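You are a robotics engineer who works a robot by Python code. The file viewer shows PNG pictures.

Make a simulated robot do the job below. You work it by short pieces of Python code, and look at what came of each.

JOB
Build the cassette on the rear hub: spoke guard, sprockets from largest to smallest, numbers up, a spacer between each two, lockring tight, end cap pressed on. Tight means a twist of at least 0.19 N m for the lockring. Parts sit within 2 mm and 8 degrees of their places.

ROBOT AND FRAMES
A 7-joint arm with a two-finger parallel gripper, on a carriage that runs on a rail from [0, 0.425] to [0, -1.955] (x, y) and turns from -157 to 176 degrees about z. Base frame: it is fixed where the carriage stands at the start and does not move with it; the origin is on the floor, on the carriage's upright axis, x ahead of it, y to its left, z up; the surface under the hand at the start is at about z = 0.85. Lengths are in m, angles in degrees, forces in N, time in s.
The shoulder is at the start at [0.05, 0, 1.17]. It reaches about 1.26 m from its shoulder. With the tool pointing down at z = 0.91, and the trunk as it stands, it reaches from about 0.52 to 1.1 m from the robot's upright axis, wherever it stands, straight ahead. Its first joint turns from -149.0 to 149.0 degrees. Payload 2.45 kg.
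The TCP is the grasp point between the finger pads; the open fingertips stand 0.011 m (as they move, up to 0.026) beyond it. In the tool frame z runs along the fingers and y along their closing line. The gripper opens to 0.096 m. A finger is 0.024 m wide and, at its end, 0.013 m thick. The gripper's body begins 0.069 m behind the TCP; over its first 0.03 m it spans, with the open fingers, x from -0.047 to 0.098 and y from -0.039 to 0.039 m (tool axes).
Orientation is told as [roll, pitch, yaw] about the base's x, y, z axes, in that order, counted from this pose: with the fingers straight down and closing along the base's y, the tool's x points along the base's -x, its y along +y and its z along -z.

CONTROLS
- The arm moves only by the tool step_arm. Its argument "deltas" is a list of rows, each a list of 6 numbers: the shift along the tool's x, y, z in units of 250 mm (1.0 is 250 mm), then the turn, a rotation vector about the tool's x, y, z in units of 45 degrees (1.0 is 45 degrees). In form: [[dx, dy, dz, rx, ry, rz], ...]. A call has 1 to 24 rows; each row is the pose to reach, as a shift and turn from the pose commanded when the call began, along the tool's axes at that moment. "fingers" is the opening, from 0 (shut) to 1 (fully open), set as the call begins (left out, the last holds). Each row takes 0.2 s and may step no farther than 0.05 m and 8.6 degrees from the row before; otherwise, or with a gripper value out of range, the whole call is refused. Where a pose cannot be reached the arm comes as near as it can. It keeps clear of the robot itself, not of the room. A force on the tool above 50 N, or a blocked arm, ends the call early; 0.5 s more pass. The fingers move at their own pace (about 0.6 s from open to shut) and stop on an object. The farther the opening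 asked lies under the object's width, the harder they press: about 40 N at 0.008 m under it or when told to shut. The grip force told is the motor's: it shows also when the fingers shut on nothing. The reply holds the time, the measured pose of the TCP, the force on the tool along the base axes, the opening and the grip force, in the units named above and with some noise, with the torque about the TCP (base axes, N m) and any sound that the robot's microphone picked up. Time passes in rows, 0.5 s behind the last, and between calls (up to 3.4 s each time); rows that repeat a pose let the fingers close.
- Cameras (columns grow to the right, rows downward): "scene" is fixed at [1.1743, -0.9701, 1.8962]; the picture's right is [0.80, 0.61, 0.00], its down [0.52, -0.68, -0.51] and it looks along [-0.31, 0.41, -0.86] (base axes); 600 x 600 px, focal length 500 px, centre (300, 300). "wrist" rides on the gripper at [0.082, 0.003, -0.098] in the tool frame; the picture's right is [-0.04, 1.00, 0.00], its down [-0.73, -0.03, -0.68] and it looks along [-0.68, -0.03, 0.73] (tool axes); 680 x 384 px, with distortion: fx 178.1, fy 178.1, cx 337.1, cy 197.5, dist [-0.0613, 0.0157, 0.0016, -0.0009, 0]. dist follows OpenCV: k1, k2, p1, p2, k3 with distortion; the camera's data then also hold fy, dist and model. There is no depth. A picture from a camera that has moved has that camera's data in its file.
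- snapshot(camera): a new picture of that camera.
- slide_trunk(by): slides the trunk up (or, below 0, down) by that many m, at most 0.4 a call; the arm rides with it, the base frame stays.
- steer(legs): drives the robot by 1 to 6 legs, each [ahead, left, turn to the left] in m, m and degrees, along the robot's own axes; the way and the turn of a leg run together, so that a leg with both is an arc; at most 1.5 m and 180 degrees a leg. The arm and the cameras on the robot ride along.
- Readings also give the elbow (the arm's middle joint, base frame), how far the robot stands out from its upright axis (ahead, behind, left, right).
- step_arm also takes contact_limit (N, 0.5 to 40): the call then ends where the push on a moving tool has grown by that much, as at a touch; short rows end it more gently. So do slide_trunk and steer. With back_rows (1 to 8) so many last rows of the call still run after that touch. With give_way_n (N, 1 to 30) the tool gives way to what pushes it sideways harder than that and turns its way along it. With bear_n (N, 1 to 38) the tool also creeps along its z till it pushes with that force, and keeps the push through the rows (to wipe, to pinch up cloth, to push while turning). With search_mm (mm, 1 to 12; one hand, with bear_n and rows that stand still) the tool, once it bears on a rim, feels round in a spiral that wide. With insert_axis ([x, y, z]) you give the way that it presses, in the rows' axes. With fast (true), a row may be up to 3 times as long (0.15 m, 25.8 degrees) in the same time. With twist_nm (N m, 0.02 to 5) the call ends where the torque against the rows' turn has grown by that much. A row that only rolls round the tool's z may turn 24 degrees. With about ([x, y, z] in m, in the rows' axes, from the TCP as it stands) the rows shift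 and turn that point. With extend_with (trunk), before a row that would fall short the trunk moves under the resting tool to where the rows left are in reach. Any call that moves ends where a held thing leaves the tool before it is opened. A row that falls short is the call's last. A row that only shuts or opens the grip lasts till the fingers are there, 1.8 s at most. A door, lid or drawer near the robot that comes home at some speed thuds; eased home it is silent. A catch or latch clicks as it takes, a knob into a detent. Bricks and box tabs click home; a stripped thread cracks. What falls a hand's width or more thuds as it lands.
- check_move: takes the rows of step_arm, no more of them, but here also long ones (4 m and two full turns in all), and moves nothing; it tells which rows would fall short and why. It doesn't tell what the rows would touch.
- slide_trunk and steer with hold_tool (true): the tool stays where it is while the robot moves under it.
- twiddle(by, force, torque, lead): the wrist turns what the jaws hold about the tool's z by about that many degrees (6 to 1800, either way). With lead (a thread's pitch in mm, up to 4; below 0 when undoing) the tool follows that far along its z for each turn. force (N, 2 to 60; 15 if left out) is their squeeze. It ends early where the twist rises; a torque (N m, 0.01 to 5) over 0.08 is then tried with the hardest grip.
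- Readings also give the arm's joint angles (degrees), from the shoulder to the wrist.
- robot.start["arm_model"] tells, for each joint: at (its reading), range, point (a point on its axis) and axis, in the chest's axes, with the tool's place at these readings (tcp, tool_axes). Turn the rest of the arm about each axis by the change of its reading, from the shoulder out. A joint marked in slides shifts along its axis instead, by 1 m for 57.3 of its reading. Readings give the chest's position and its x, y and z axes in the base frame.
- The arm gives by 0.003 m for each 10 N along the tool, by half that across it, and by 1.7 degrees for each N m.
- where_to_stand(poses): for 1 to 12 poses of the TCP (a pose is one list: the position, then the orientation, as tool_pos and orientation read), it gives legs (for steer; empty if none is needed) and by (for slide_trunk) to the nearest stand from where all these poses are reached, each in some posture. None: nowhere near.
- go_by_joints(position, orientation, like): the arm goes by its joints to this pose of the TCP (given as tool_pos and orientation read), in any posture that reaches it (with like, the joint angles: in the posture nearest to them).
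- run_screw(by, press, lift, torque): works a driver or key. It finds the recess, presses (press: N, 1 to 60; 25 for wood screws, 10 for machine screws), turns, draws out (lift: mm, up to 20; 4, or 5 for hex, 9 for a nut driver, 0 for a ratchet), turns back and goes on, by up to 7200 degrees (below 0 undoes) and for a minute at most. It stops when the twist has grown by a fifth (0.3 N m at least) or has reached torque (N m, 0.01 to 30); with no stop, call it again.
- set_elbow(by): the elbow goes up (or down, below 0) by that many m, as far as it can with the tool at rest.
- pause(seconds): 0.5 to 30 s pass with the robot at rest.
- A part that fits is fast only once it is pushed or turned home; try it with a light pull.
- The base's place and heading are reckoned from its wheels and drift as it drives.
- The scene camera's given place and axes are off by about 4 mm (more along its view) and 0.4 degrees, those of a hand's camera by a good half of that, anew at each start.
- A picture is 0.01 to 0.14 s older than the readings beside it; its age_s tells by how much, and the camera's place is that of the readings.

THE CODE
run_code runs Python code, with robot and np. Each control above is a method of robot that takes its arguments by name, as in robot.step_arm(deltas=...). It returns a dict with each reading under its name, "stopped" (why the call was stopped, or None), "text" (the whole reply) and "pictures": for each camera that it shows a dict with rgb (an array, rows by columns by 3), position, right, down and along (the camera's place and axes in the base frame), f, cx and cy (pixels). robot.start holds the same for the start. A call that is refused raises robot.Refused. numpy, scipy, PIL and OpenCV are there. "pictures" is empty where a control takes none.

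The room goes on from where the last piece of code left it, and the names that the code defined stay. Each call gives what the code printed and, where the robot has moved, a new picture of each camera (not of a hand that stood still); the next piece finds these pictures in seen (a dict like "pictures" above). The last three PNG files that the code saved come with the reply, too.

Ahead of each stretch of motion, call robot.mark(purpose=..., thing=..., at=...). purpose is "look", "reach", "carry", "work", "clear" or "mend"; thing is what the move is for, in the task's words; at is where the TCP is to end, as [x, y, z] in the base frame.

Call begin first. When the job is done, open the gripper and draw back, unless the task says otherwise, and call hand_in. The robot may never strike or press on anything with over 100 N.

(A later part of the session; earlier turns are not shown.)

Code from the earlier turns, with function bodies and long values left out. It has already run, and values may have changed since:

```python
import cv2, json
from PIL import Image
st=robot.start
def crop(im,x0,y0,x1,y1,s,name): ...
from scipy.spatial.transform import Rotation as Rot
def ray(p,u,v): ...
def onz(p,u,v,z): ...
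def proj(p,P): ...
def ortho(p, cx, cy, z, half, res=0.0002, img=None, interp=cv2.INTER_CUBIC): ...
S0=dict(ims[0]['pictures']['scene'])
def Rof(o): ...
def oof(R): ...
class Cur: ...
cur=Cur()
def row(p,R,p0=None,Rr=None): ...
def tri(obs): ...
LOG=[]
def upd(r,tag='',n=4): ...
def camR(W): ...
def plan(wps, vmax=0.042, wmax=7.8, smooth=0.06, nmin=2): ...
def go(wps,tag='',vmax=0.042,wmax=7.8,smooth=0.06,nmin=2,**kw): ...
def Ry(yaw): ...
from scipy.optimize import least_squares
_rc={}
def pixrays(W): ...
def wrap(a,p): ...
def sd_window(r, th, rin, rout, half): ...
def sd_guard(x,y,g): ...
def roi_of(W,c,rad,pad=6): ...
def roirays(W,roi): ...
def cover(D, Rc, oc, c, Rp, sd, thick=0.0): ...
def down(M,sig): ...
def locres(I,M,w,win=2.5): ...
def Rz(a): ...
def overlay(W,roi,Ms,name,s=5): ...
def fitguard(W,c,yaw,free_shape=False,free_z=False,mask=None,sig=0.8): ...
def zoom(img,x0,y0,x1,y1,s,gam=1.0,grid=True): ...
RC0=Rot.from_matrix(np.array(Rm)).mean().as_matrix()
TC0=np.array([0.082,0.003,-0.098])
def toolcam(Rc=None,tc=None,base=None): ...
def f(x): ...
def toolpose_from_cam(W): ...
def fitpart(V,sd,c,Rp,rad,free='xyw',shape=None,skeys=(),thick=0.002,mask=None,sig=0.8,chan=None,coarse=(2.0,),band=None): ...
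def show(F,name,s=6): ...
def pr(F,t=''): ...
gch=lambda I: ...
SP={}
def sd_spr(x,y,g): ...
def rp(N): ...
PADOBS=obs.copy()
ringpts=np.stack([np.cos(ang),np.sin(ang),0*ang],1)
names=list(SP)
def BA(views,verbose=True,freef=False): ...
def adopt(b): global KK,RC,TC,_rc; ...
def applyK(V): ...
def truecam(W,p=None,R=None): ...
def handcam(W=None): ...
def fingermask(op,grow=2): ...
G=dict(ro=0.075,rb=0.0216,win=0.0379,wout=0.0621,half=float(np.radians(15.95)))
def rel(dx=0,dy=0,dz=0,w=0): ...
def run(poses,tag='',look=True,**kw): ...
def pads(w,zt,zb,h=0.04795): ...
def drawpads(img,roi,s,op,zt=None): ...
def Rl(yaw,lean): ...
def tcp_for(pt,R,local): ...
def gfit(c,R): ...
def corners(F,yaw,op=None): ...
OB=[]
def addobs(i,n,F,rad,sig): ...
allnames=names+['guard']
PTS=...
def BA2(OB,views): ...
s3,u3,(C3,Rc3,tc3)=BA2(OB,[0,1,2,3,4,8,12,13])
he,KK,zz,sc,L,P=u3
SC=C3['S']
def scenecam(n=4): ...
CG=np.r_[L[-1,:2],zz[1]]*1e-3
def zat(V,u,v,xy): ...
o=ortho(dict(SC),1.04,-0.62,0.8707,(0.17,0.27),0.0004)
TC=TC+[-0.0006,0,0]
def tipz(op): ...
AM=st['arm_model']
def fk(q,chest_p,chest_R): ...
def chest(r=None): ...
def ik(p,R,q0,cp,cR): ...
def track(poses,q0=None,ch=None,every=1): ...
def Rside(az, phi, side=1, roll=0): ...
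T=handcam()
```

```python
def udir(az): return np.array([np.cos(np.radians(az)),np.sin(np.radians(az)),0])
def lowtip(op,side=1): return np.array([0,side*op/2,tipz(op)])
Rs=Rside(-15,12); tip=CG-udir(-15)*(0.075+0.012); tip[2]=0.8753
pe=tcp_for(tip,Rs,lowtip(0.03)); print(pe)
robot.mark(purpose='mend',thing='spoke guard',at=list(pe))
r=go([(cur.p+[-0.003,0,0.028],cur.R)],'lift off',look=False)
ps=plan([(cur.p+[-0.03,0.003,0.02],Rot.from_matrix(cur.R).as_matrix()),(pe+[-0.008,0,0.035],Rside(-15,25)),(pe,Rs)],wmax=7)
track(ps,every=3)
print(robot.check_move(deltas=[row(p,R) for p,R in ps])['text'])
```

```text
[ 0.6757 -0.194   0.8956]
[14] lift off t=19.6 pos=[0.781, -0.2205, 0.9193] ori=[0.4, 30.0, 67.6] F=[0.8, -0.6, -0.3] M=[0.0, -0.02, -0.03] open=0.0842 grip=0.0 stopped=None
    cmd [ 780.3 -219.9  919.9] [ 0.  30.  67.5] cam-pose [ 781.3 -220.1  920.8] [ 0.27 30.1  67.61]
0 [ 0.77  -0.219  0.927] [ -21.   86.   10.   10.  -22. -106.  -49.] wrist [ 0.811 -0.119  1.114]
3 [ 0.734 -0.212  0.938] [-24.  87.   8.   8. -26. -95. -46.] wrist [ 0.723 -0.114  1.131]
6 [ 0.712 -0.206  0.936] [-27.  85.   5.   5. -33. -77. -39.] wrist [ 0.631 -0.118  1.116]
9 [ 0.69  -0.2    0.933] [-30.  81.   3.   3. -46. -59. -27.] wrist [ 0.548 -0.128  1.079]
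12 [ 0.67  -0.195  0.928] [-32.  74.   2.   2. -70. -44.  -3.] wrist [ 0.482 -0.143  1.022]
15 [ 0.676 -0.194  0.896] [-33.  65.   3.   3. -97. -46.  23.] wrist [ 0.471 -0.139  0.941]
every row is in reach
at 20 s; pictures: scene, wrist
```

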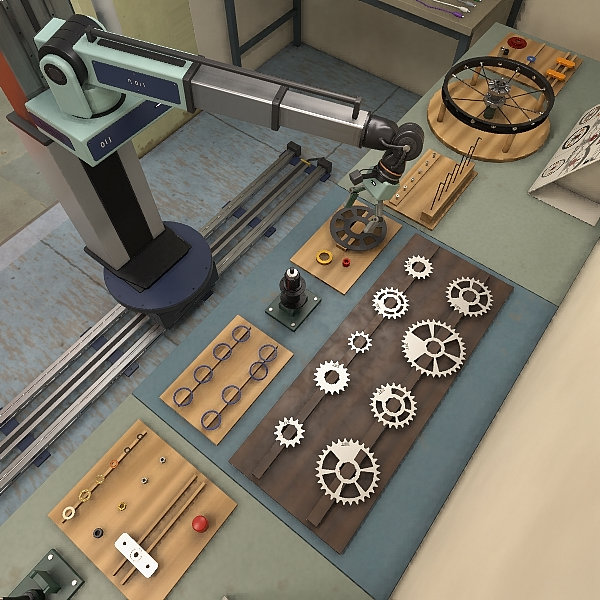

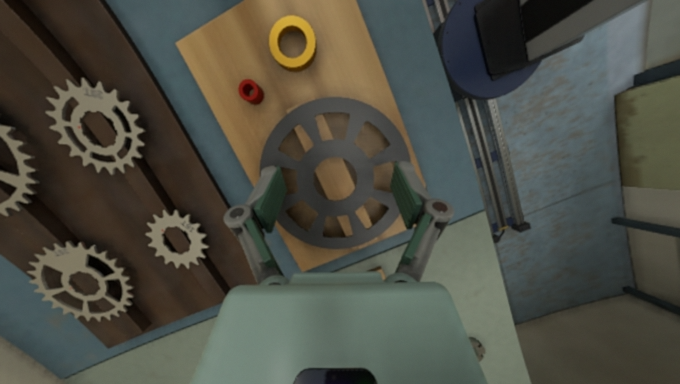

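```python
ps=ps[:-1]+[(pe+[0,0,0.003],Rs),(pe+[0,0,0.001],Rs)]
r=run(ps,'side of guard',fingers=0.030/0.096)
print(cur.r['joint angles'])
Image.fromarray(zoom(cur.W['rgb'],230,20,450,260,5,0.7)).save('a.png')
Sv=scenecam(); Image.fromarray(zoom(Sv['rgb'],240,130,410,290,7,0.8)).save('b.png')
```

```text
[15] side of guard t=23.5 pos=[0.6766, -0.1939, 0.8963] ori=[-77.9, 0.1, 75.1] F=[1.4, -0.4, -1.0] M=[0.0, 0.01, 0.03] open=0.0298 grip=0.1 stopped=None
    cmd [ 675.7 -194.   896.6] [-78.   0.  75.] cam-pose [ 675.7 -193.4  896.4] [-77.91   0.3   75.06]
[-32.9, 65.4, 2.8, 2.2, -96.7, -46.3, 22.4]
at 23 s; pictures: scene, wrist, a.png, b.png
```

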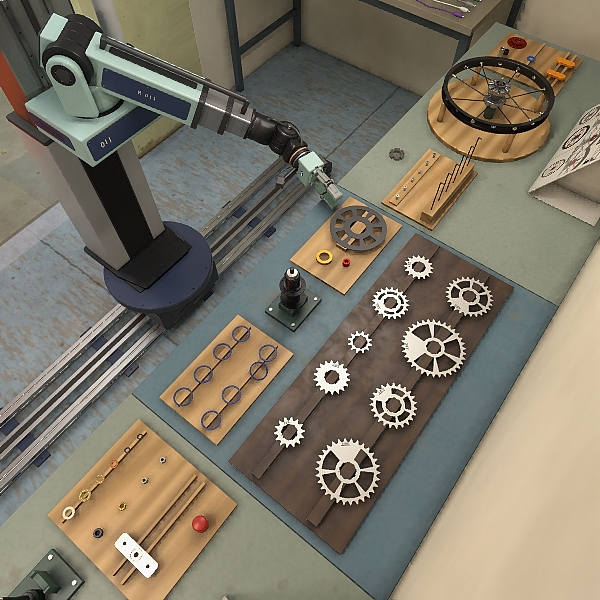

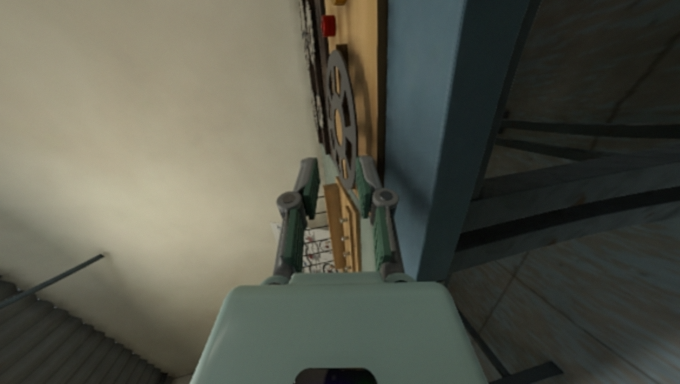

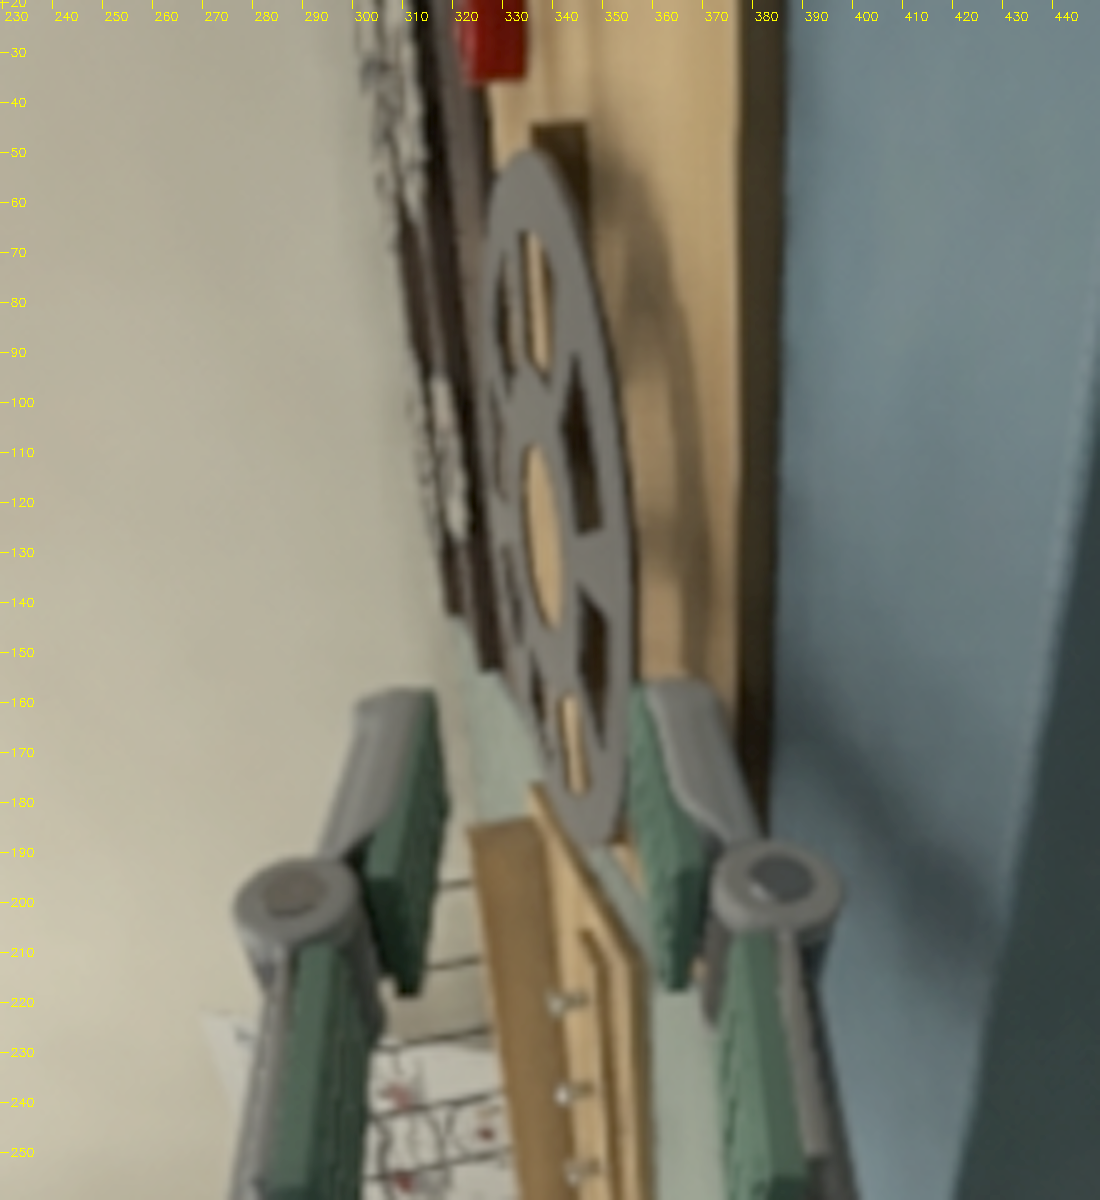

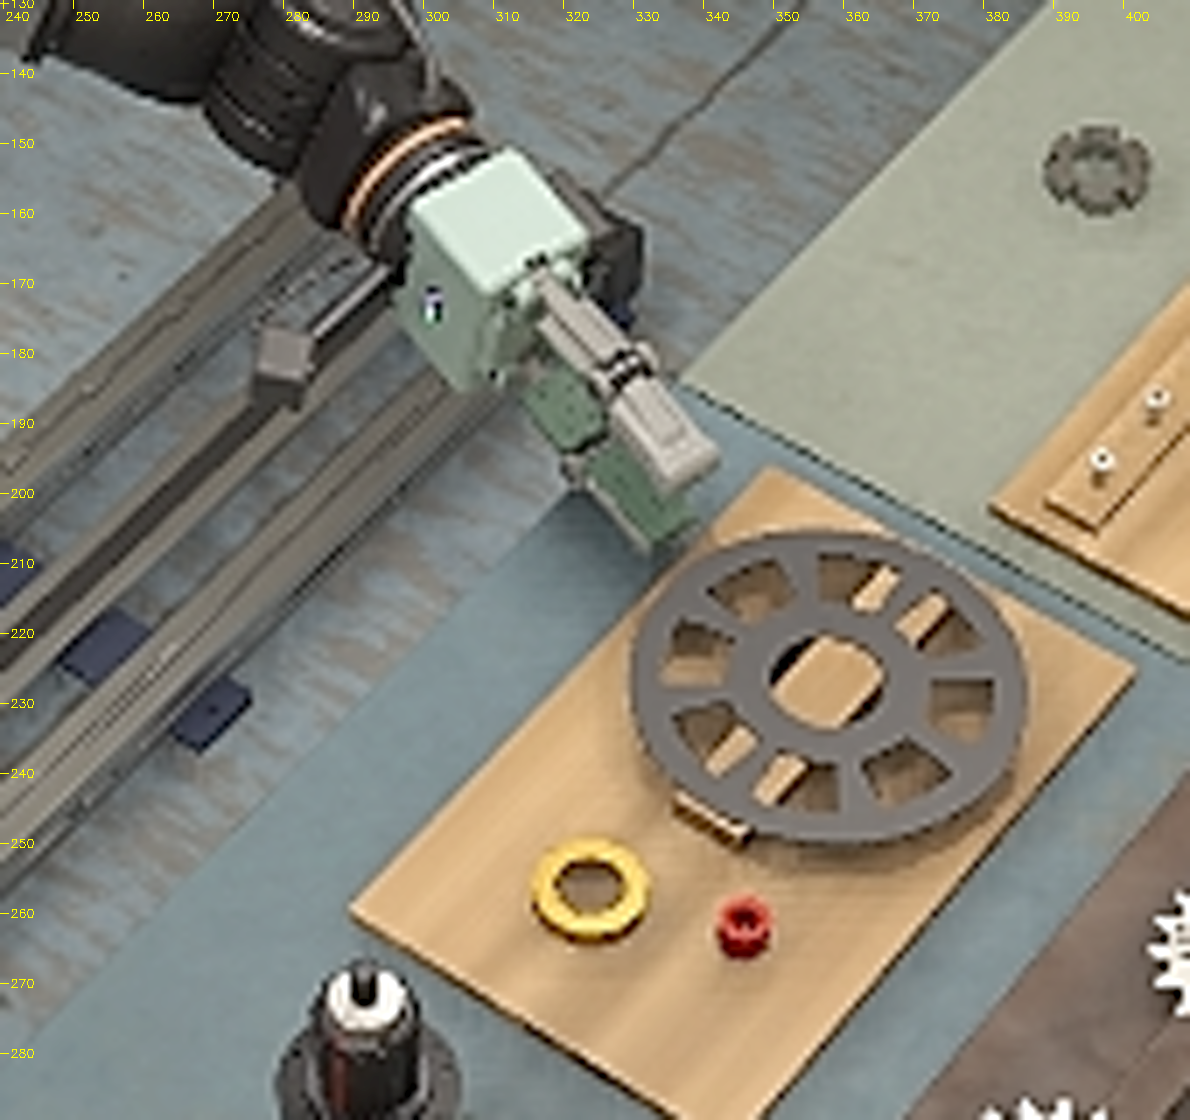

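```python
T=handcam()
for (u,v),x in [((316.7,157.5),.0115),((319.5,181),-.0115),((356,156.3),.0115),((354.8,179),-.0115)]:
    d=ray(T,u,v); print((TC+d*(x-TC[0])/d[0])*1000,tipz(0.0298))
def draw(V,roi,s,curves,gam=0.7,name=None,rot=0):
    c=zoom(V['rgb'],*roi,s,gam,grid=True)
    for P,col in curves:
        uv=(proj(V,P)-[roi[0],roi[1]]+0.5)*s
        cv2.polylines(c,[(uv*16).astype(np.int32)],False,col,1,cv2.LINE_AA,4)
    if rot: c=np.ascontiguousarray(np.rot90(c,rot))
    if name: Image.fromarray(c).save(name)
    return c
def circ(c,r,R=None,n=90):
    a=np.linspace(0,2*np.pi,n); P=r*np.stack([np.cos(a),np.sin(a),0*a],1); return np.array(c)+(P if R is None else P@R.T)
V=truecam(cur.W)
draw(V,(300,15,400,200),7,[(circ(CG,0.075),(0,255,0)),(circ(CG,0.0216),(0,255,0)),(np.array([[0.7674,-0.14,0.8703],[0.7674,-0.3007,0.8703],[0.7674,-0.3007,0.8583],[0.7674,-0.14,0.8583]]),(255,0,0)),(np.array([[0.6974,-0.14,0.8583],[0.6974,-0.4,0.8583],[0.6974,-0.4,0.8523],[0.6974,-0.14,0.8523]]),(0,0,255))],name='a.png',rot=-1);
```

```text
[ 11.5    -15.4429  27.0309] 0.026861022310518075
[-11.5    -15.563   26.5321] 0.026861022310518075
[11.5    15.3969 26.7559] 0.026861022310518075
[-11.5     15.2101  27.7526] 0.026861022310518075
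at 23 s; pictures: a.png
```

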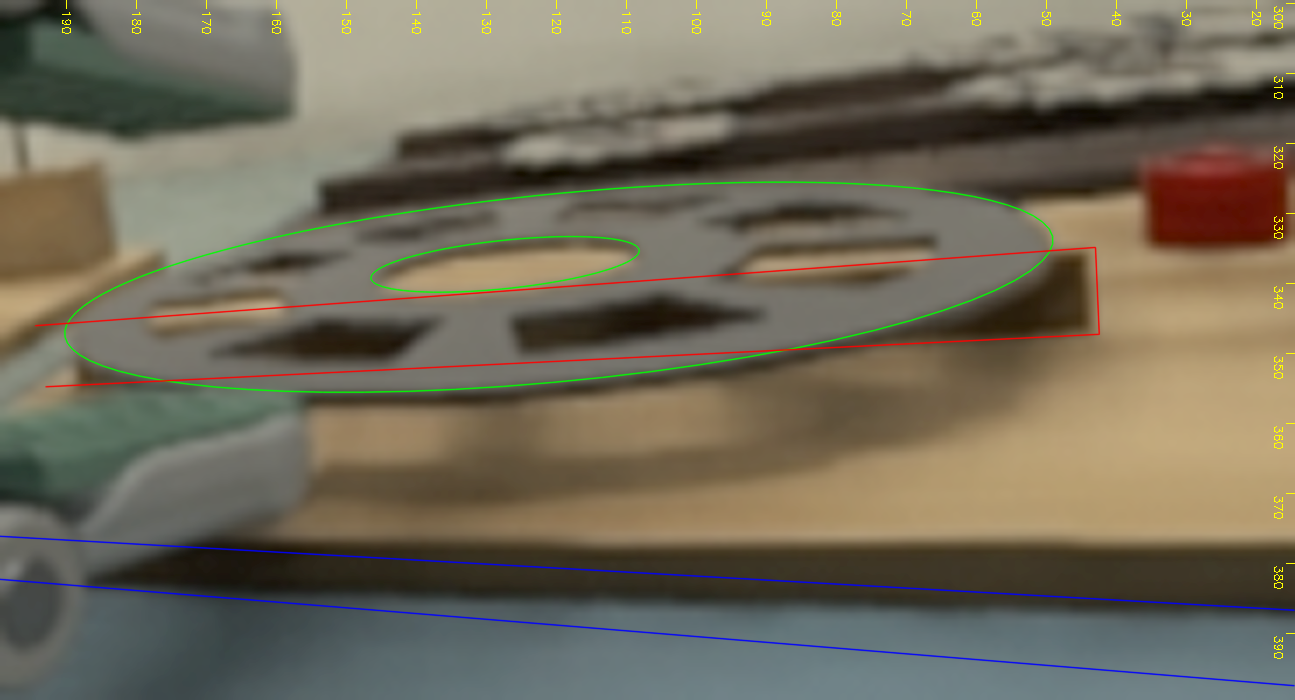

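```python
u=udir(-15); p0=cur.p+[0,0,-0.002]
robot.mark(purpose='work',thing='spoke guard',at=list(p0+u*0.028))
ps=[(p0+u*d,Rs) for d in (0.005,0.011,0.017,0.023,0.029,0.033,0.033,0.028)]
r=run(ps,'nudge guard',contact_limit=12)
def sfit(sd,c,R,rad,g,free='xyzabw',chan=None,thick=0.002,mask=None,coarse=(2.0,1.0),Sv=None,skeys=()):
    Sv=scenecam() if Sv is None else Sv
    return fitpart(Sv,sd,c,R,rad,free,g,skeys,thick=thick,mask=mask,chan=chan,sig=0.5,coarse=coarse)
Sv=scenecam(); Image.fromarray(zoom(Sv['rgb'],300,170,410,280,9,0.8)).save('b.png')
V=truecam(cur.W); draw(V,(280,15,400,210),7,[],name='a.png',rot=-1);
```

```text
[16] nudge guard t=25.7 pos=[0.703, -0.2019, 0.8957] ori=[-77.8, 0.1, 75.0] F=[0.1, -0.4, -0.3] M=[0.0, 0.03, 0.01] open=0.0298 grip=0.1 stopped=None
    cmd [ 702.7 -201.2  894.6] [-78.   0.  75.] cam-pose [ 703.7 -200.8  895.6] [-77.82   0.11  75.06]
at 26 s; pictures: scene, wrist, b.png, a.png
```

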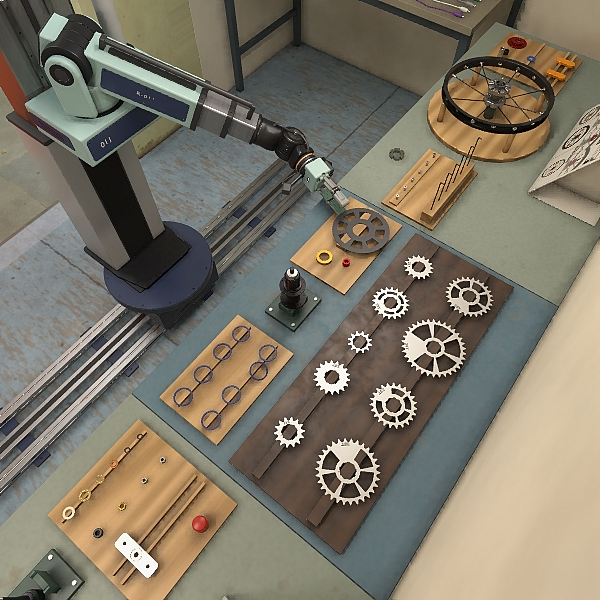

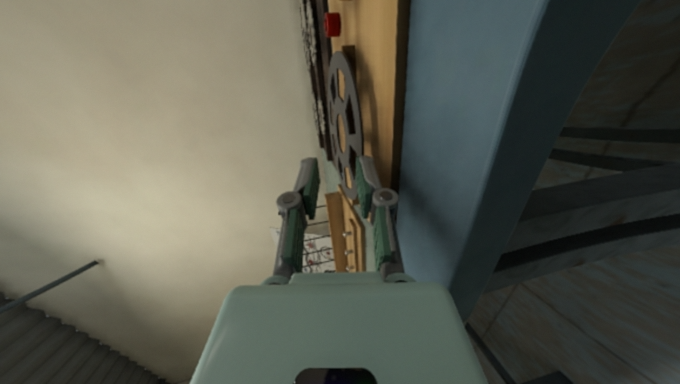

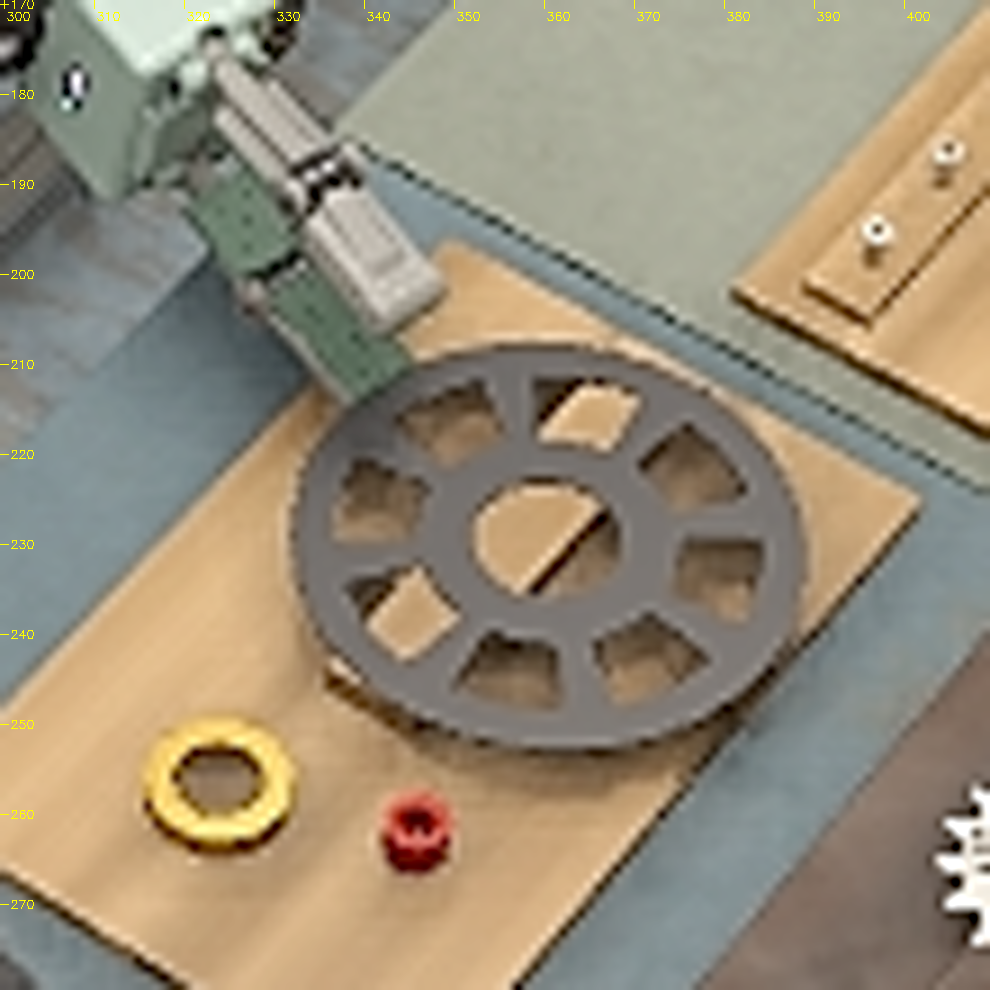

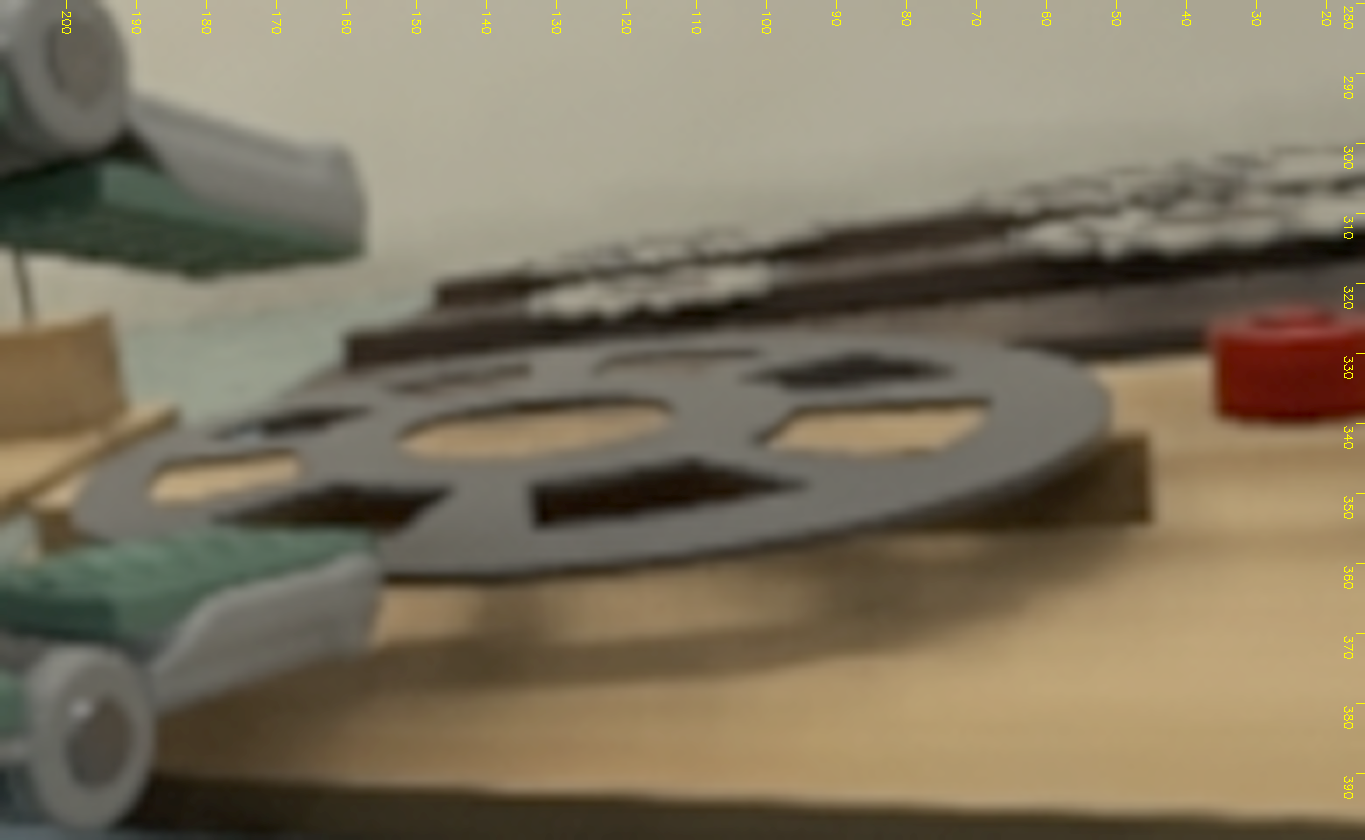

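```python
F=sfit(sd_guard,CG+[0.012,-0.003,0],Rz(22.6),0.08,G,'xyw',gch,Sv=Sv); pr(F); show(F,'a.png',10)
F0=sfit(sd_guard,CG,Rz(22.6),0.08,G,'xyw',gch,Sv=dict(SC)); pr(F0)
V=truecam(cur.W); tp=V['tp']+V['tR']@lowtip(0.03); print('tip',tp,'dist to centre',np.linalg.norm((F['c']-tp)[:2]))
draw(V,(300,15,400,210),7,[(circ(F['c'],0.075),(0,255,0)),(circ(F['c'],0.0216),(0,255,0))],name='b.png',rot=-1);
```

```text
[ 791.91 -225.54  872.26] [ 0.   0.  22.9] rms 7.67 {'ro': 75.0, 'rb': 21.6, 'win': 37.9, 'wout': 62.1, 'half': 15.95}
 [ 781.83 -222.5   872.26] [ 0.    0.   22.76] rms 8.60 {'ro': 75.0, 'rb': 21.6, 'win': 37.9, 'wout': 62.1, 'half': 15.95}
tip [ 0.726  -0.2067  0.8753] dist to centre 0.06854406808167576
at 26 s; pictures: a.png, b.png
```

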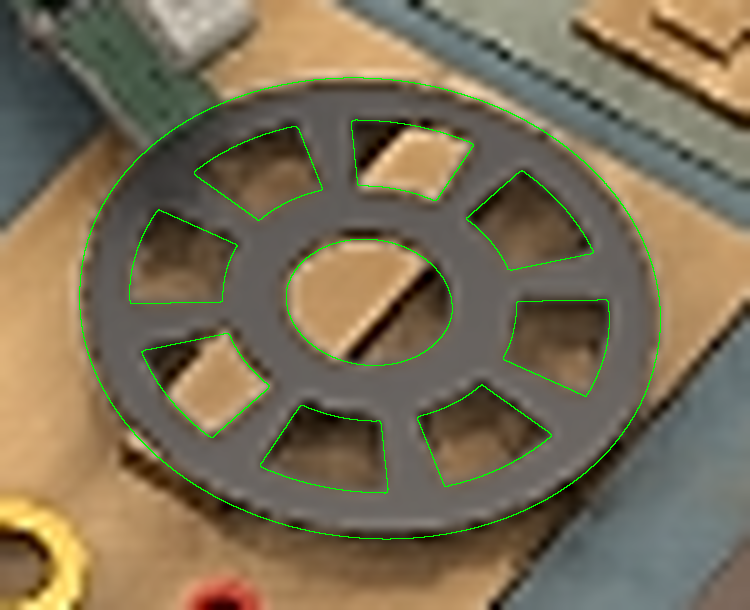

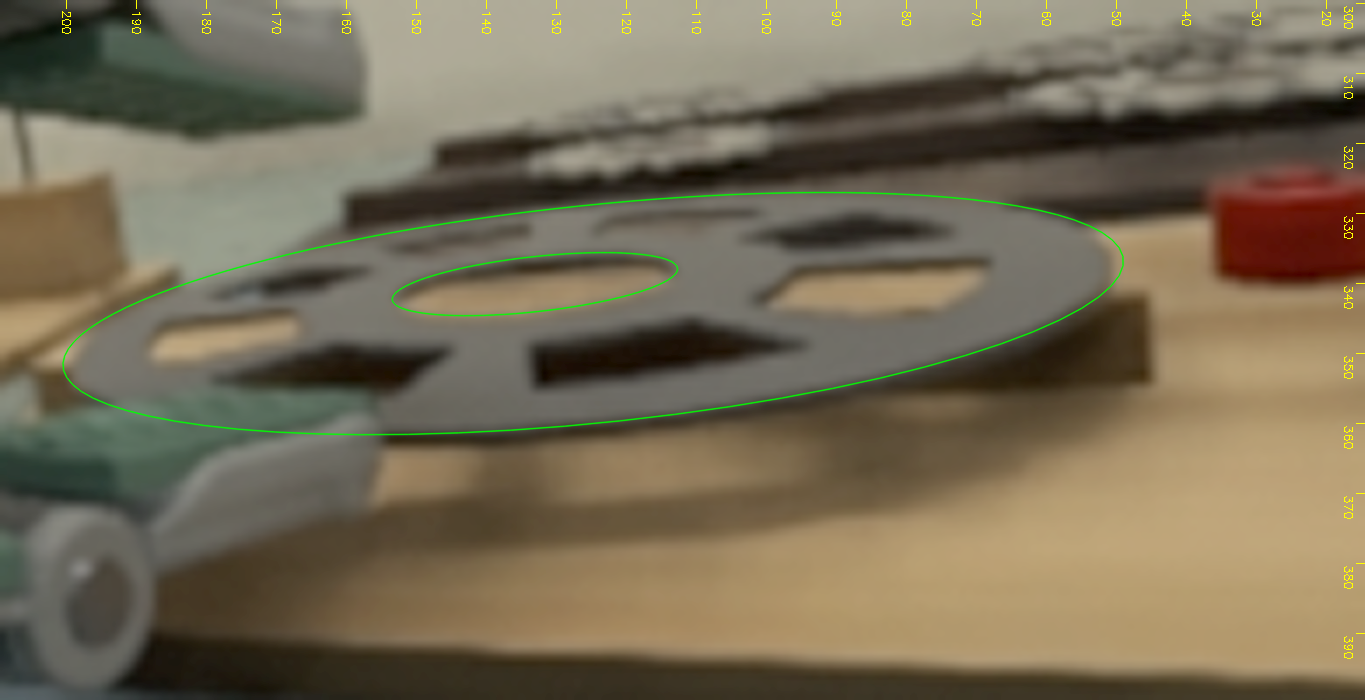

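```python
p0=cur.p+[0,0,-0.0007]
ps=[(p0+u*d,Rs) for d in (0.005,0.010,0.015,0.015,0.010)]
r=run(ps,'nudge guard',contact_limit=12)
Sv=scenecam()
Fg=sfit(sd_guard,F['c']+[0.0097,-0.0026,-0.001],Rot.from_euler('y',8,degrees=True).as_matrix()@F['R'],0.08,G,'xyabw',gch,Sv=Sv); pr(Fg); show(Fg,'a.png',10)
V=truecam(cur.W); tp=V['tp']+V['tR']@lowtip(0.03); print('tip',tp,'dist to centre',np.linalg.norm((Fg['c']-tp)[:2]))
draw(V,(290,15,400,210),7,[(circ(Fg['c'],0.075,Fg['R']),(0,255,0)),(circ(Fg['c'],0.0216,Fg['R']),(0,255,0))],name='b.png',rot=-1);
```

```text
[17] nudge guard t=27.1 pos=[0.7126, -0.2042, 0.8957] ori=[-77.8, 0.1, 75.0] F=[0.3, -0.6, 0.4] M=[-0.02, 0.01, 0.02] open=0.0298 grip=0.0 stopped=None
    cmd [ 712.4 -203.8  893.9] [-78.   0.  75.] cam-pose [ 712.9 -204.6  895.4] [-77.87   0.22  74.96]
 [ 806.07 -229.3   871.26] [ 2.42  8.35 23.03] rms 7.27 {'ro': 75.0, 'rb': 21.6, 'win': 37.9, 'wout': 62.1, 'half': 15.95}
tip [ 0.7352 -0.2107  0.8751] dist to centre 0.07328324255884622
at 27 s; pictures: scene, wrist, a.png, b.png
```

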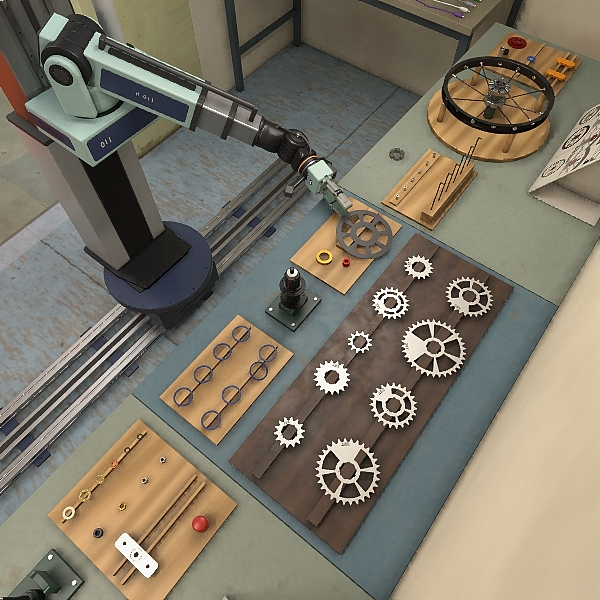

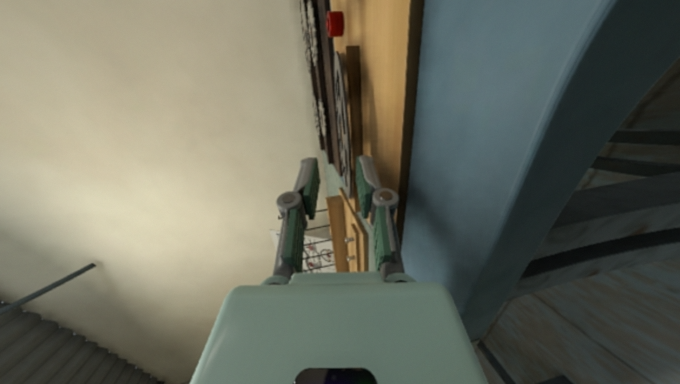

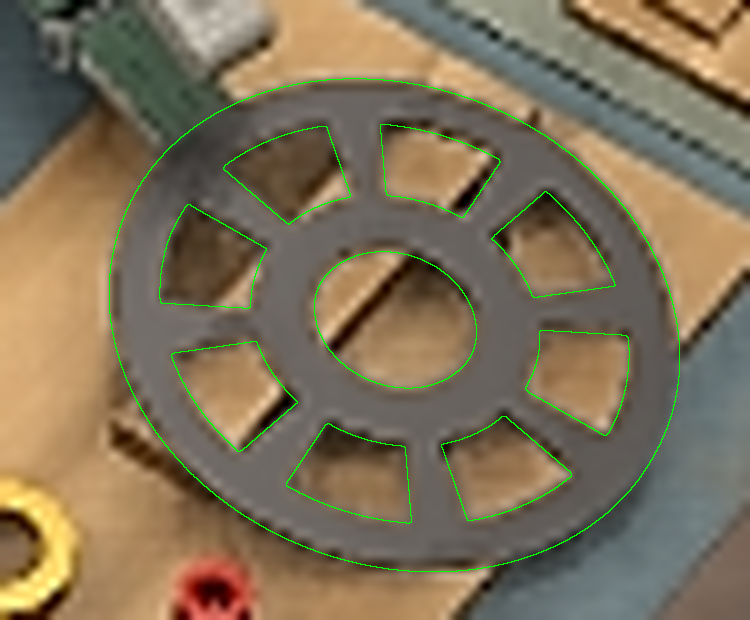

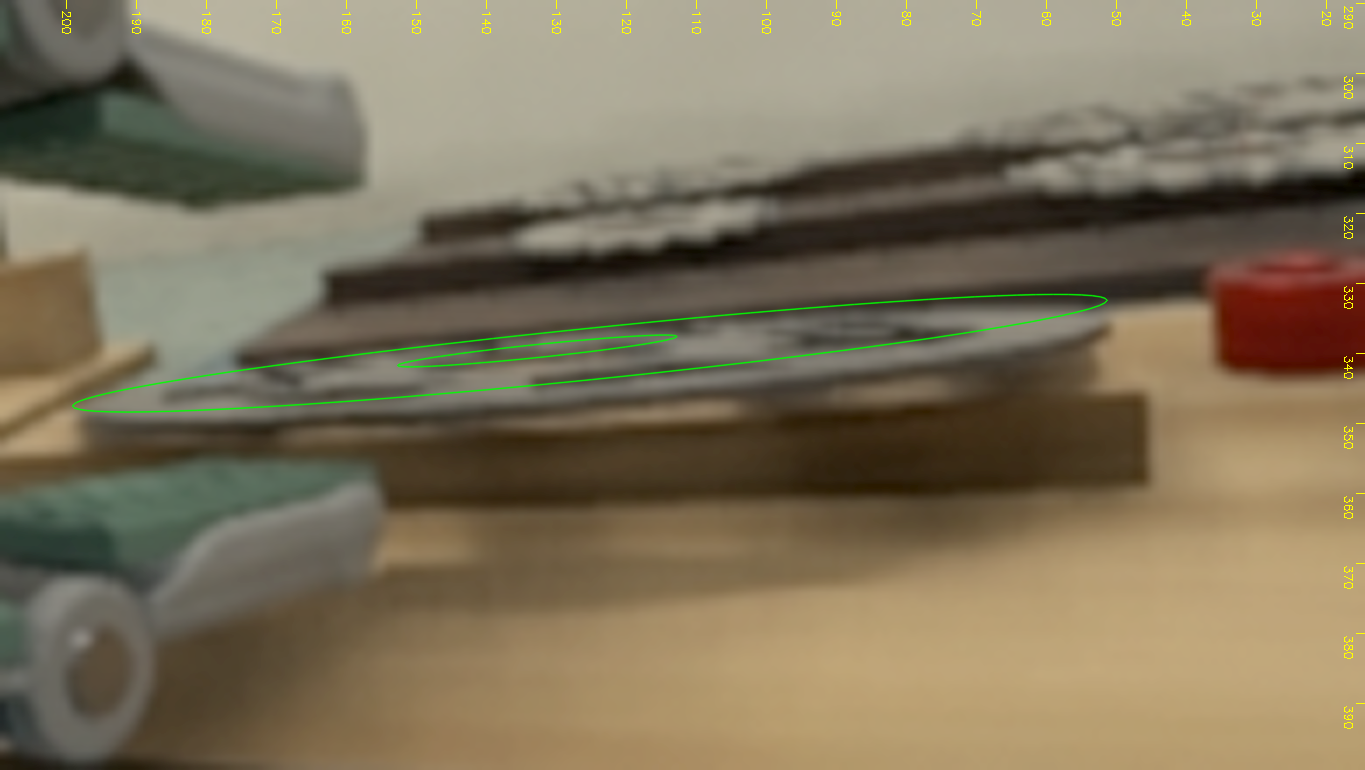

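```python
p0=cur.p.copy()
ps=[(p0+u*d+[0,0,z],Rs) for d,z in ((0.005,-0.001),(0.011,-0.0018),(0.017,-0.0022),(0.022,-0.0024),(0.0265,-0.0024))]
robot.mark(purpose='reach',thing='spoke guard',at=list(ps[-1][0]))
r=run(ps,'slide in',contact_limit=8)
draw(truecam(cur.W),(290,15,400,210),7,[],name='a.png',rot=-1)
if not r['stopped']:
    r=run([rel()],'pinch guard',fingers=0)
    draw(truecam(cur.W),(290,15,400,210),7,[],name='b.png',rot=-1)
Sv=scenecam(); Image.fromarray(zoom(Sv['rgb'],300,170,410,280,9,0.8)).save('c.png')
```

```text
[18] slide in t=28.7 pos=[0.7373, -0.2118, 0.8904] ori=[-77.8, 0.1, 75.0] F=[0.4, -0.6, 0.3] M=[0.0, -0.02, -0.01] open=0.0298 grip=0.0 stopped=None
    cmd [ 738.  -210.6  891.5] [-78.   0.  75.] cam-pose [ 737.4 -210.6  892.3] [-77.87   0.2   75.05]
[19] pinch guard t=29.4 pos=[0.7382, -0.2108, 0.8928] ori=[-77.8, 0.1, 75.0] F=[-0.5, -0.3, -0.6] M=[-0.02, 0.04, 0.0] open=0.0018 grip=35.4 stopped=None
    ['mean force: [0.21, 0.01, 0.0]']
    cmd [ 738.  -210.6  891.5] [-78.   0.  75.] cam-pose [ 738.2 -211.3  891.5] [-77.77   0.17  75.12]
at 29 s; pictures: scene, wrist, a.png, b.png, c.png
```

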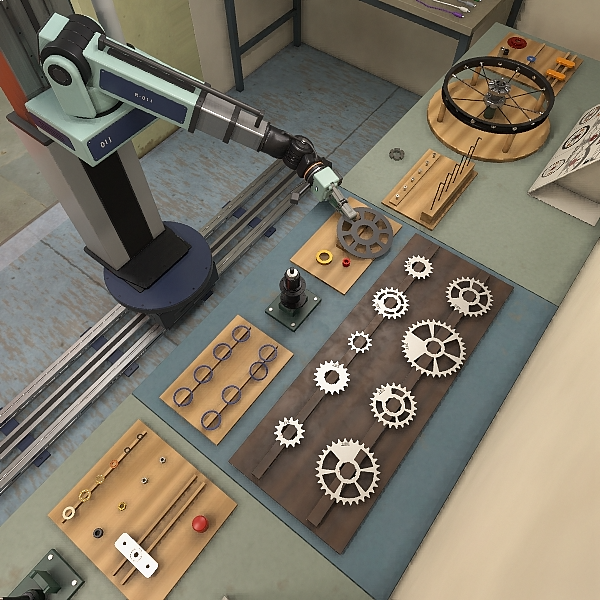

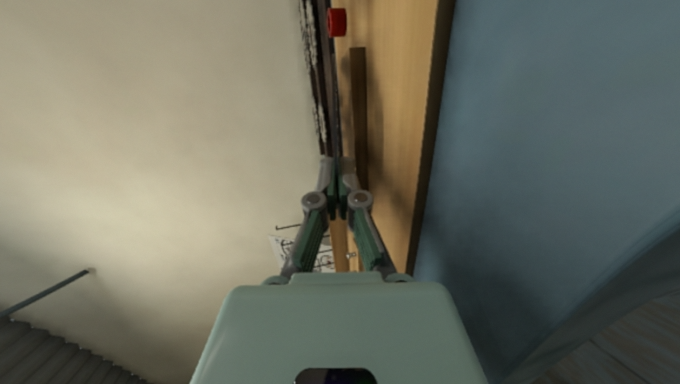

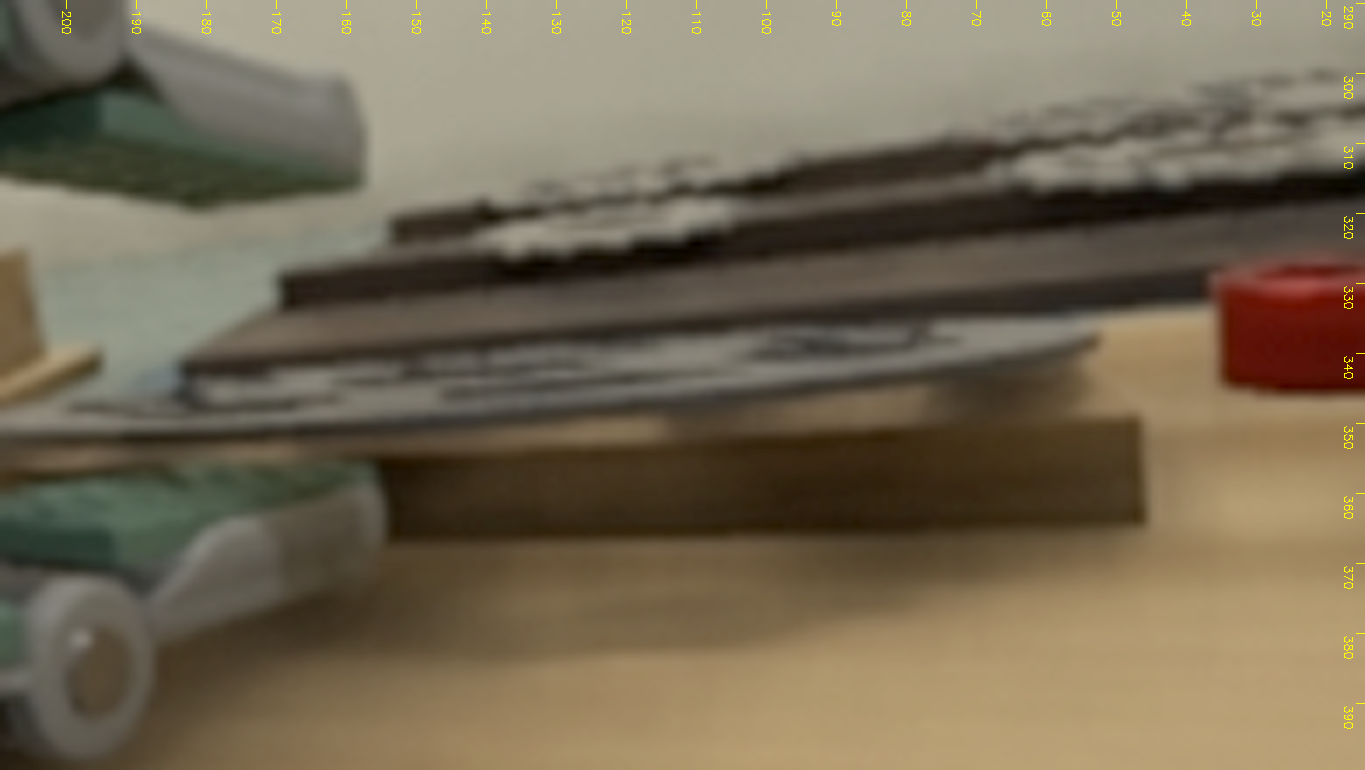

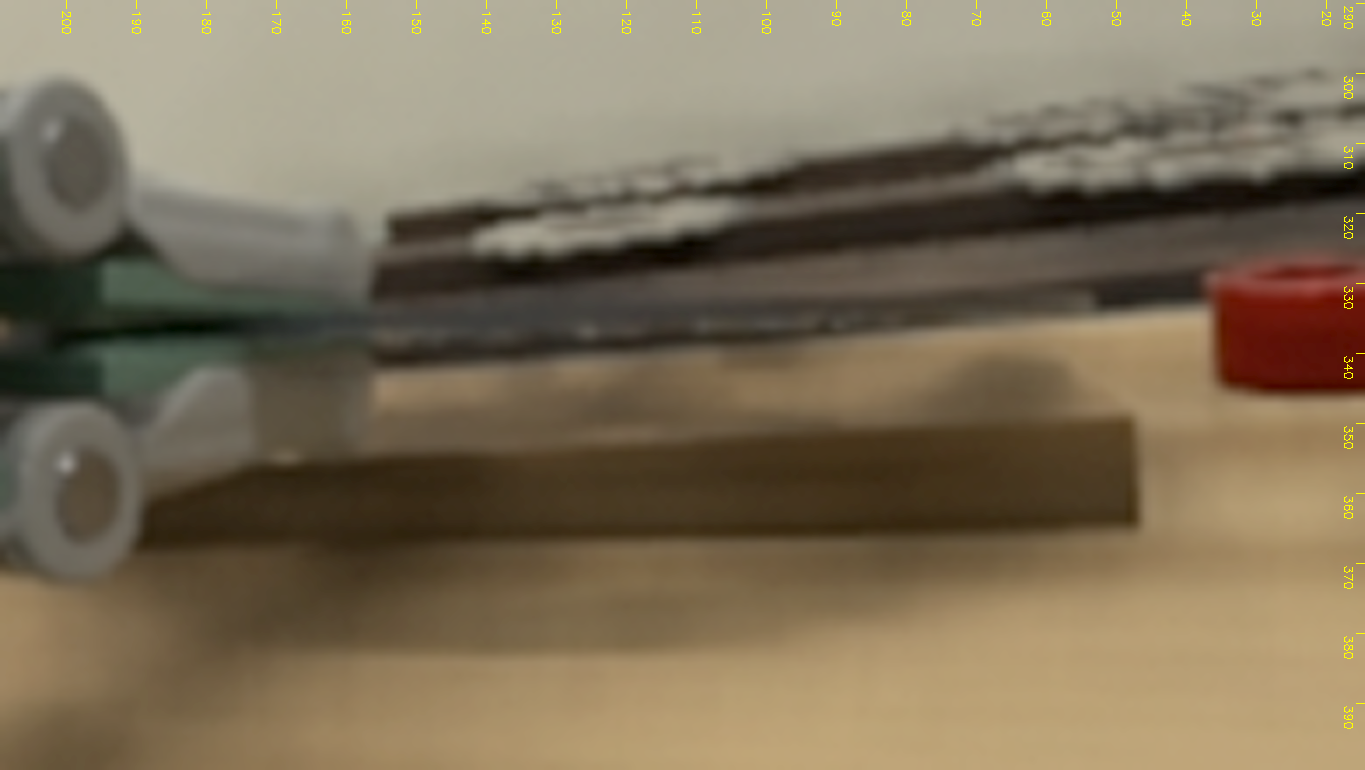

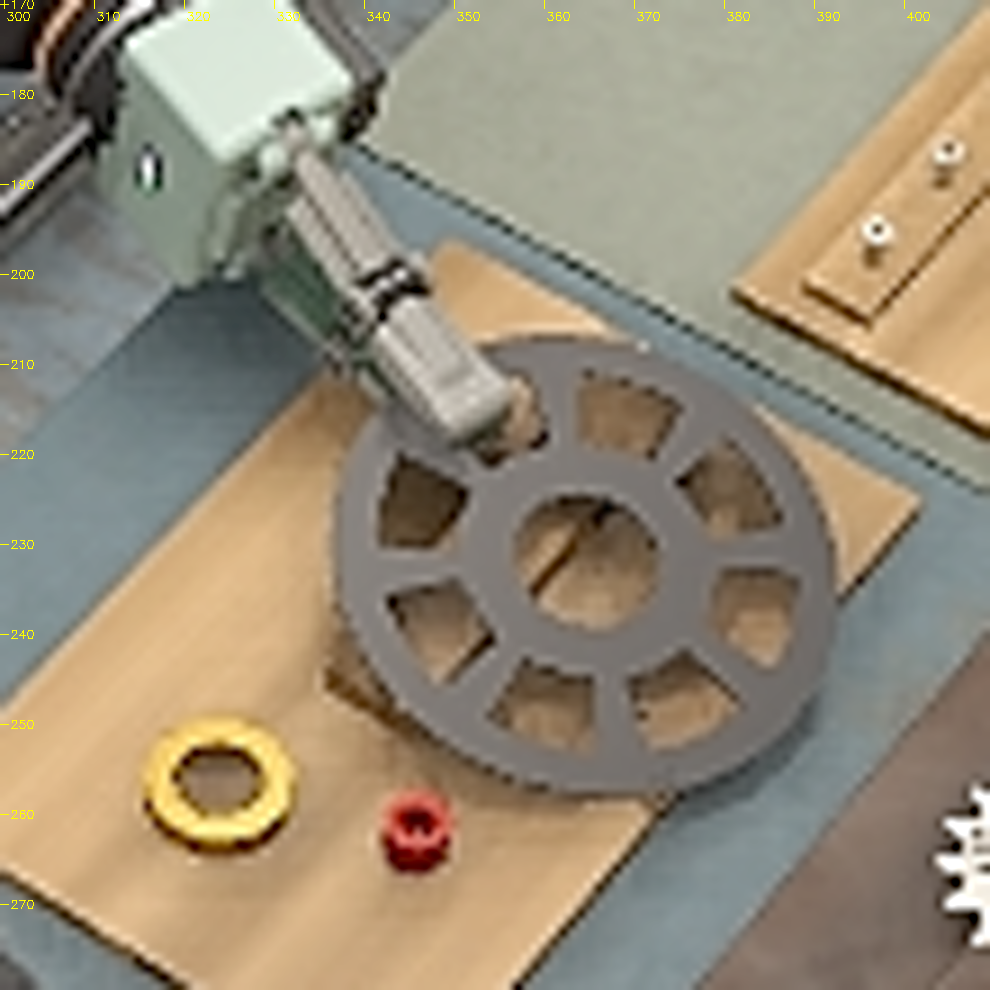

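```python
def handmask(Sv,p,R,op,grow=1):
    m=np.ones(Sv['rgb'].shape[:2],np.uint8); h=op/2; zt=tipz(op)
    def box(xs,ys,zs): return np.array([[x,y,z] for x in xs for y in ys for z in zs])
    up=-1 if R[2,1]<0 else 1
    for B in (box((-.0125,.0125),(up*h,up*(h+.014)),(zt,zt-.045)),box((-.013,.013),(up*h,up*(h+.022)),(zt-.038,-.07)),box((-.047,.03),(-.04,.04),(-.06,-.2))):
        cv2.fillConvexPoly(m,cv2.convexHull(proj(Sv,p+B@R.T).round().astype(np.int32)),0)
    return cv2.erode(m,np.ones((2*grow+1,2*grow+1),np.uint8))
def bestpose():
    q,Q=toolpose_from_cam(cur.W); return 0.5*q+0.2*cur.mp+0.3*cur.p,Q
def heldfit(sd,g,rad,hx,hz,yaw,chan=None,thick=0.002,Sv=None,extra=None):
    # plate in the fingers' plane; (hx,hz) centre in tool axes; yaw = world azimuth of its x axis
    Sv=scenecam() if Sv is None else Sv; p,R=bestpose(); up=-1 if R[2,1]<0 else 1
    n=up*R[:,1]; e1=udir(yaw)-n*(udir(yaw)@n); e1/=np.linalg.norm(e1); Rp=np.stack([e1,np.cross(n,e1),n],1)
    c=p+R@np.array([hx,up*0.001,hz])
    # fit in the plate's own frame
    V=dict(Sv); V.update(position=Rp.T@(Sv['position']-c),right=Rp.T@Sv['right'],down=Rp.T@Sv['down'],along=Rp.T@Sv['along'])
    m=handmask(Sv,p,R,cur.W['opening'])
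    if extra is not None: m=m*extra
    F=fitpart(V,sd,np.zeros(3),np.eye(3),rad,'xyw',g,(),thick=thick,mask=m,chan=chan,sig=0.5,coarse=(2.0,1.0))
    F['c']=c+Rp@F['c']; F['R']=Rp@F['R']; F['ori']=Rot.from_matrix(F['R']).as_euler('xyz',degrees=True); F['V']=Sv
    F['hc']=R.T@(F['c']-p); F['hR']=R.T@F['R']; F['hang']=np.degrees(np.arctan2(F['hR'][0,0]*up,F['hR'][2,0]))
    print('held: world',(F['c']*1000).round(2),F['ori'].round(2),'in hand',(F['hc']*1000).round(2),'x-axis rel. tool az',F['hang'].round(2),'rms',round(F['rms'],1))
    return F
Fh=heldfit(sd_guard,G,0.08,0,0.075,23,gch); show(Fh,'a.png',8)
HUB=np.array([0.7878,-0.5047,1.000])
Rh=Rside(-35,0); ph=tcp_for(HUB+[0,0,0.027],Rh,Fh['hc'])
robot.mark(purpose='carry',thing='spoke guard',at=list(ph-[0,0,0.075]))
ps=plan([(cur.p+[-0.005,0,0.05],Rside(-17,10)),(np.array([0.725,-0.29,1.02]),Rside(-26,4)),(ph+[0,0.05,0.012],Rside(-33,0)),(ph,Rh)],vmax=0.036)
track(ps,every=2); print(robot.check_move(deltas=[row(p,R) for p,R in ps])['text'])
for p,R in ps: 
    c=p+R@Fh['hc']; print((c*1000).round(0),round(np.linalg.norm((c-HUB)[:2])*1000))
```

```text
held: world [ 806.83 -228.54  877.41] [ 7.41  9.76 23.42] in hand [-0.71 -1.   72.33] x-axis rel. tool az 37.68 rms 5.7
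0 [ 0.737 -0.211  0.903] [-28.  68.   4.   4. -97. -42.  21.] wrist [ 0.532 -0.154  0.946]
2 [ 0.732 -0.226  0.955] [-28.  71.   3.   3. -96. -46.  17.] wrist [ 0.529 -0.158  0.989]
4 [ 0.727 -0.272  1.002] [-25.  74.   3.   3. -97. -49.  16.] wrist [ 0.53  -0.184  1.022]
6 [ 0.726 -0.33   1.026] [-21.  76.   2.   2. -99. -49.  17.] wrist [ 0.535 -0.227  1.036]
8 [ 0.728 -0.395  1.035] [ -15.   75.    2.    2. -103.  -48.   19.] wrist [ 0.544 -0.28   1.037]
10 [ 0.728 -0.453  1.029] [  -9.   74.    2.    2. -106.  -45.   22.] wrist [ 0.55  -0.33   1.029]
11 [ 0.728 -0.464  1.026] [  -8.   74.    2.    2. -107.  -45.   23.] wrist [ 0.551 -0.34   1.026]
every row is in reach
[ 806. -229.  889.] 276
[ 803. -232.  916.] 273
[ 800. -248.  945.] 257
[ 796. -274.  971.] 231
[ 793. -301.  996.] 204
[ 791. -330. 1015.] 175
[ 790. -363. 1023.] 141
[ 790. -398. 1029.] 107
[ 789. -432. 1035.] 72
[ 789. -466. 1035.] 38
[ 788. -493. 1030.] 12
[ 788. -505. 1027.] 0
at 29 s; pictures: scene, wrist, a.png
```

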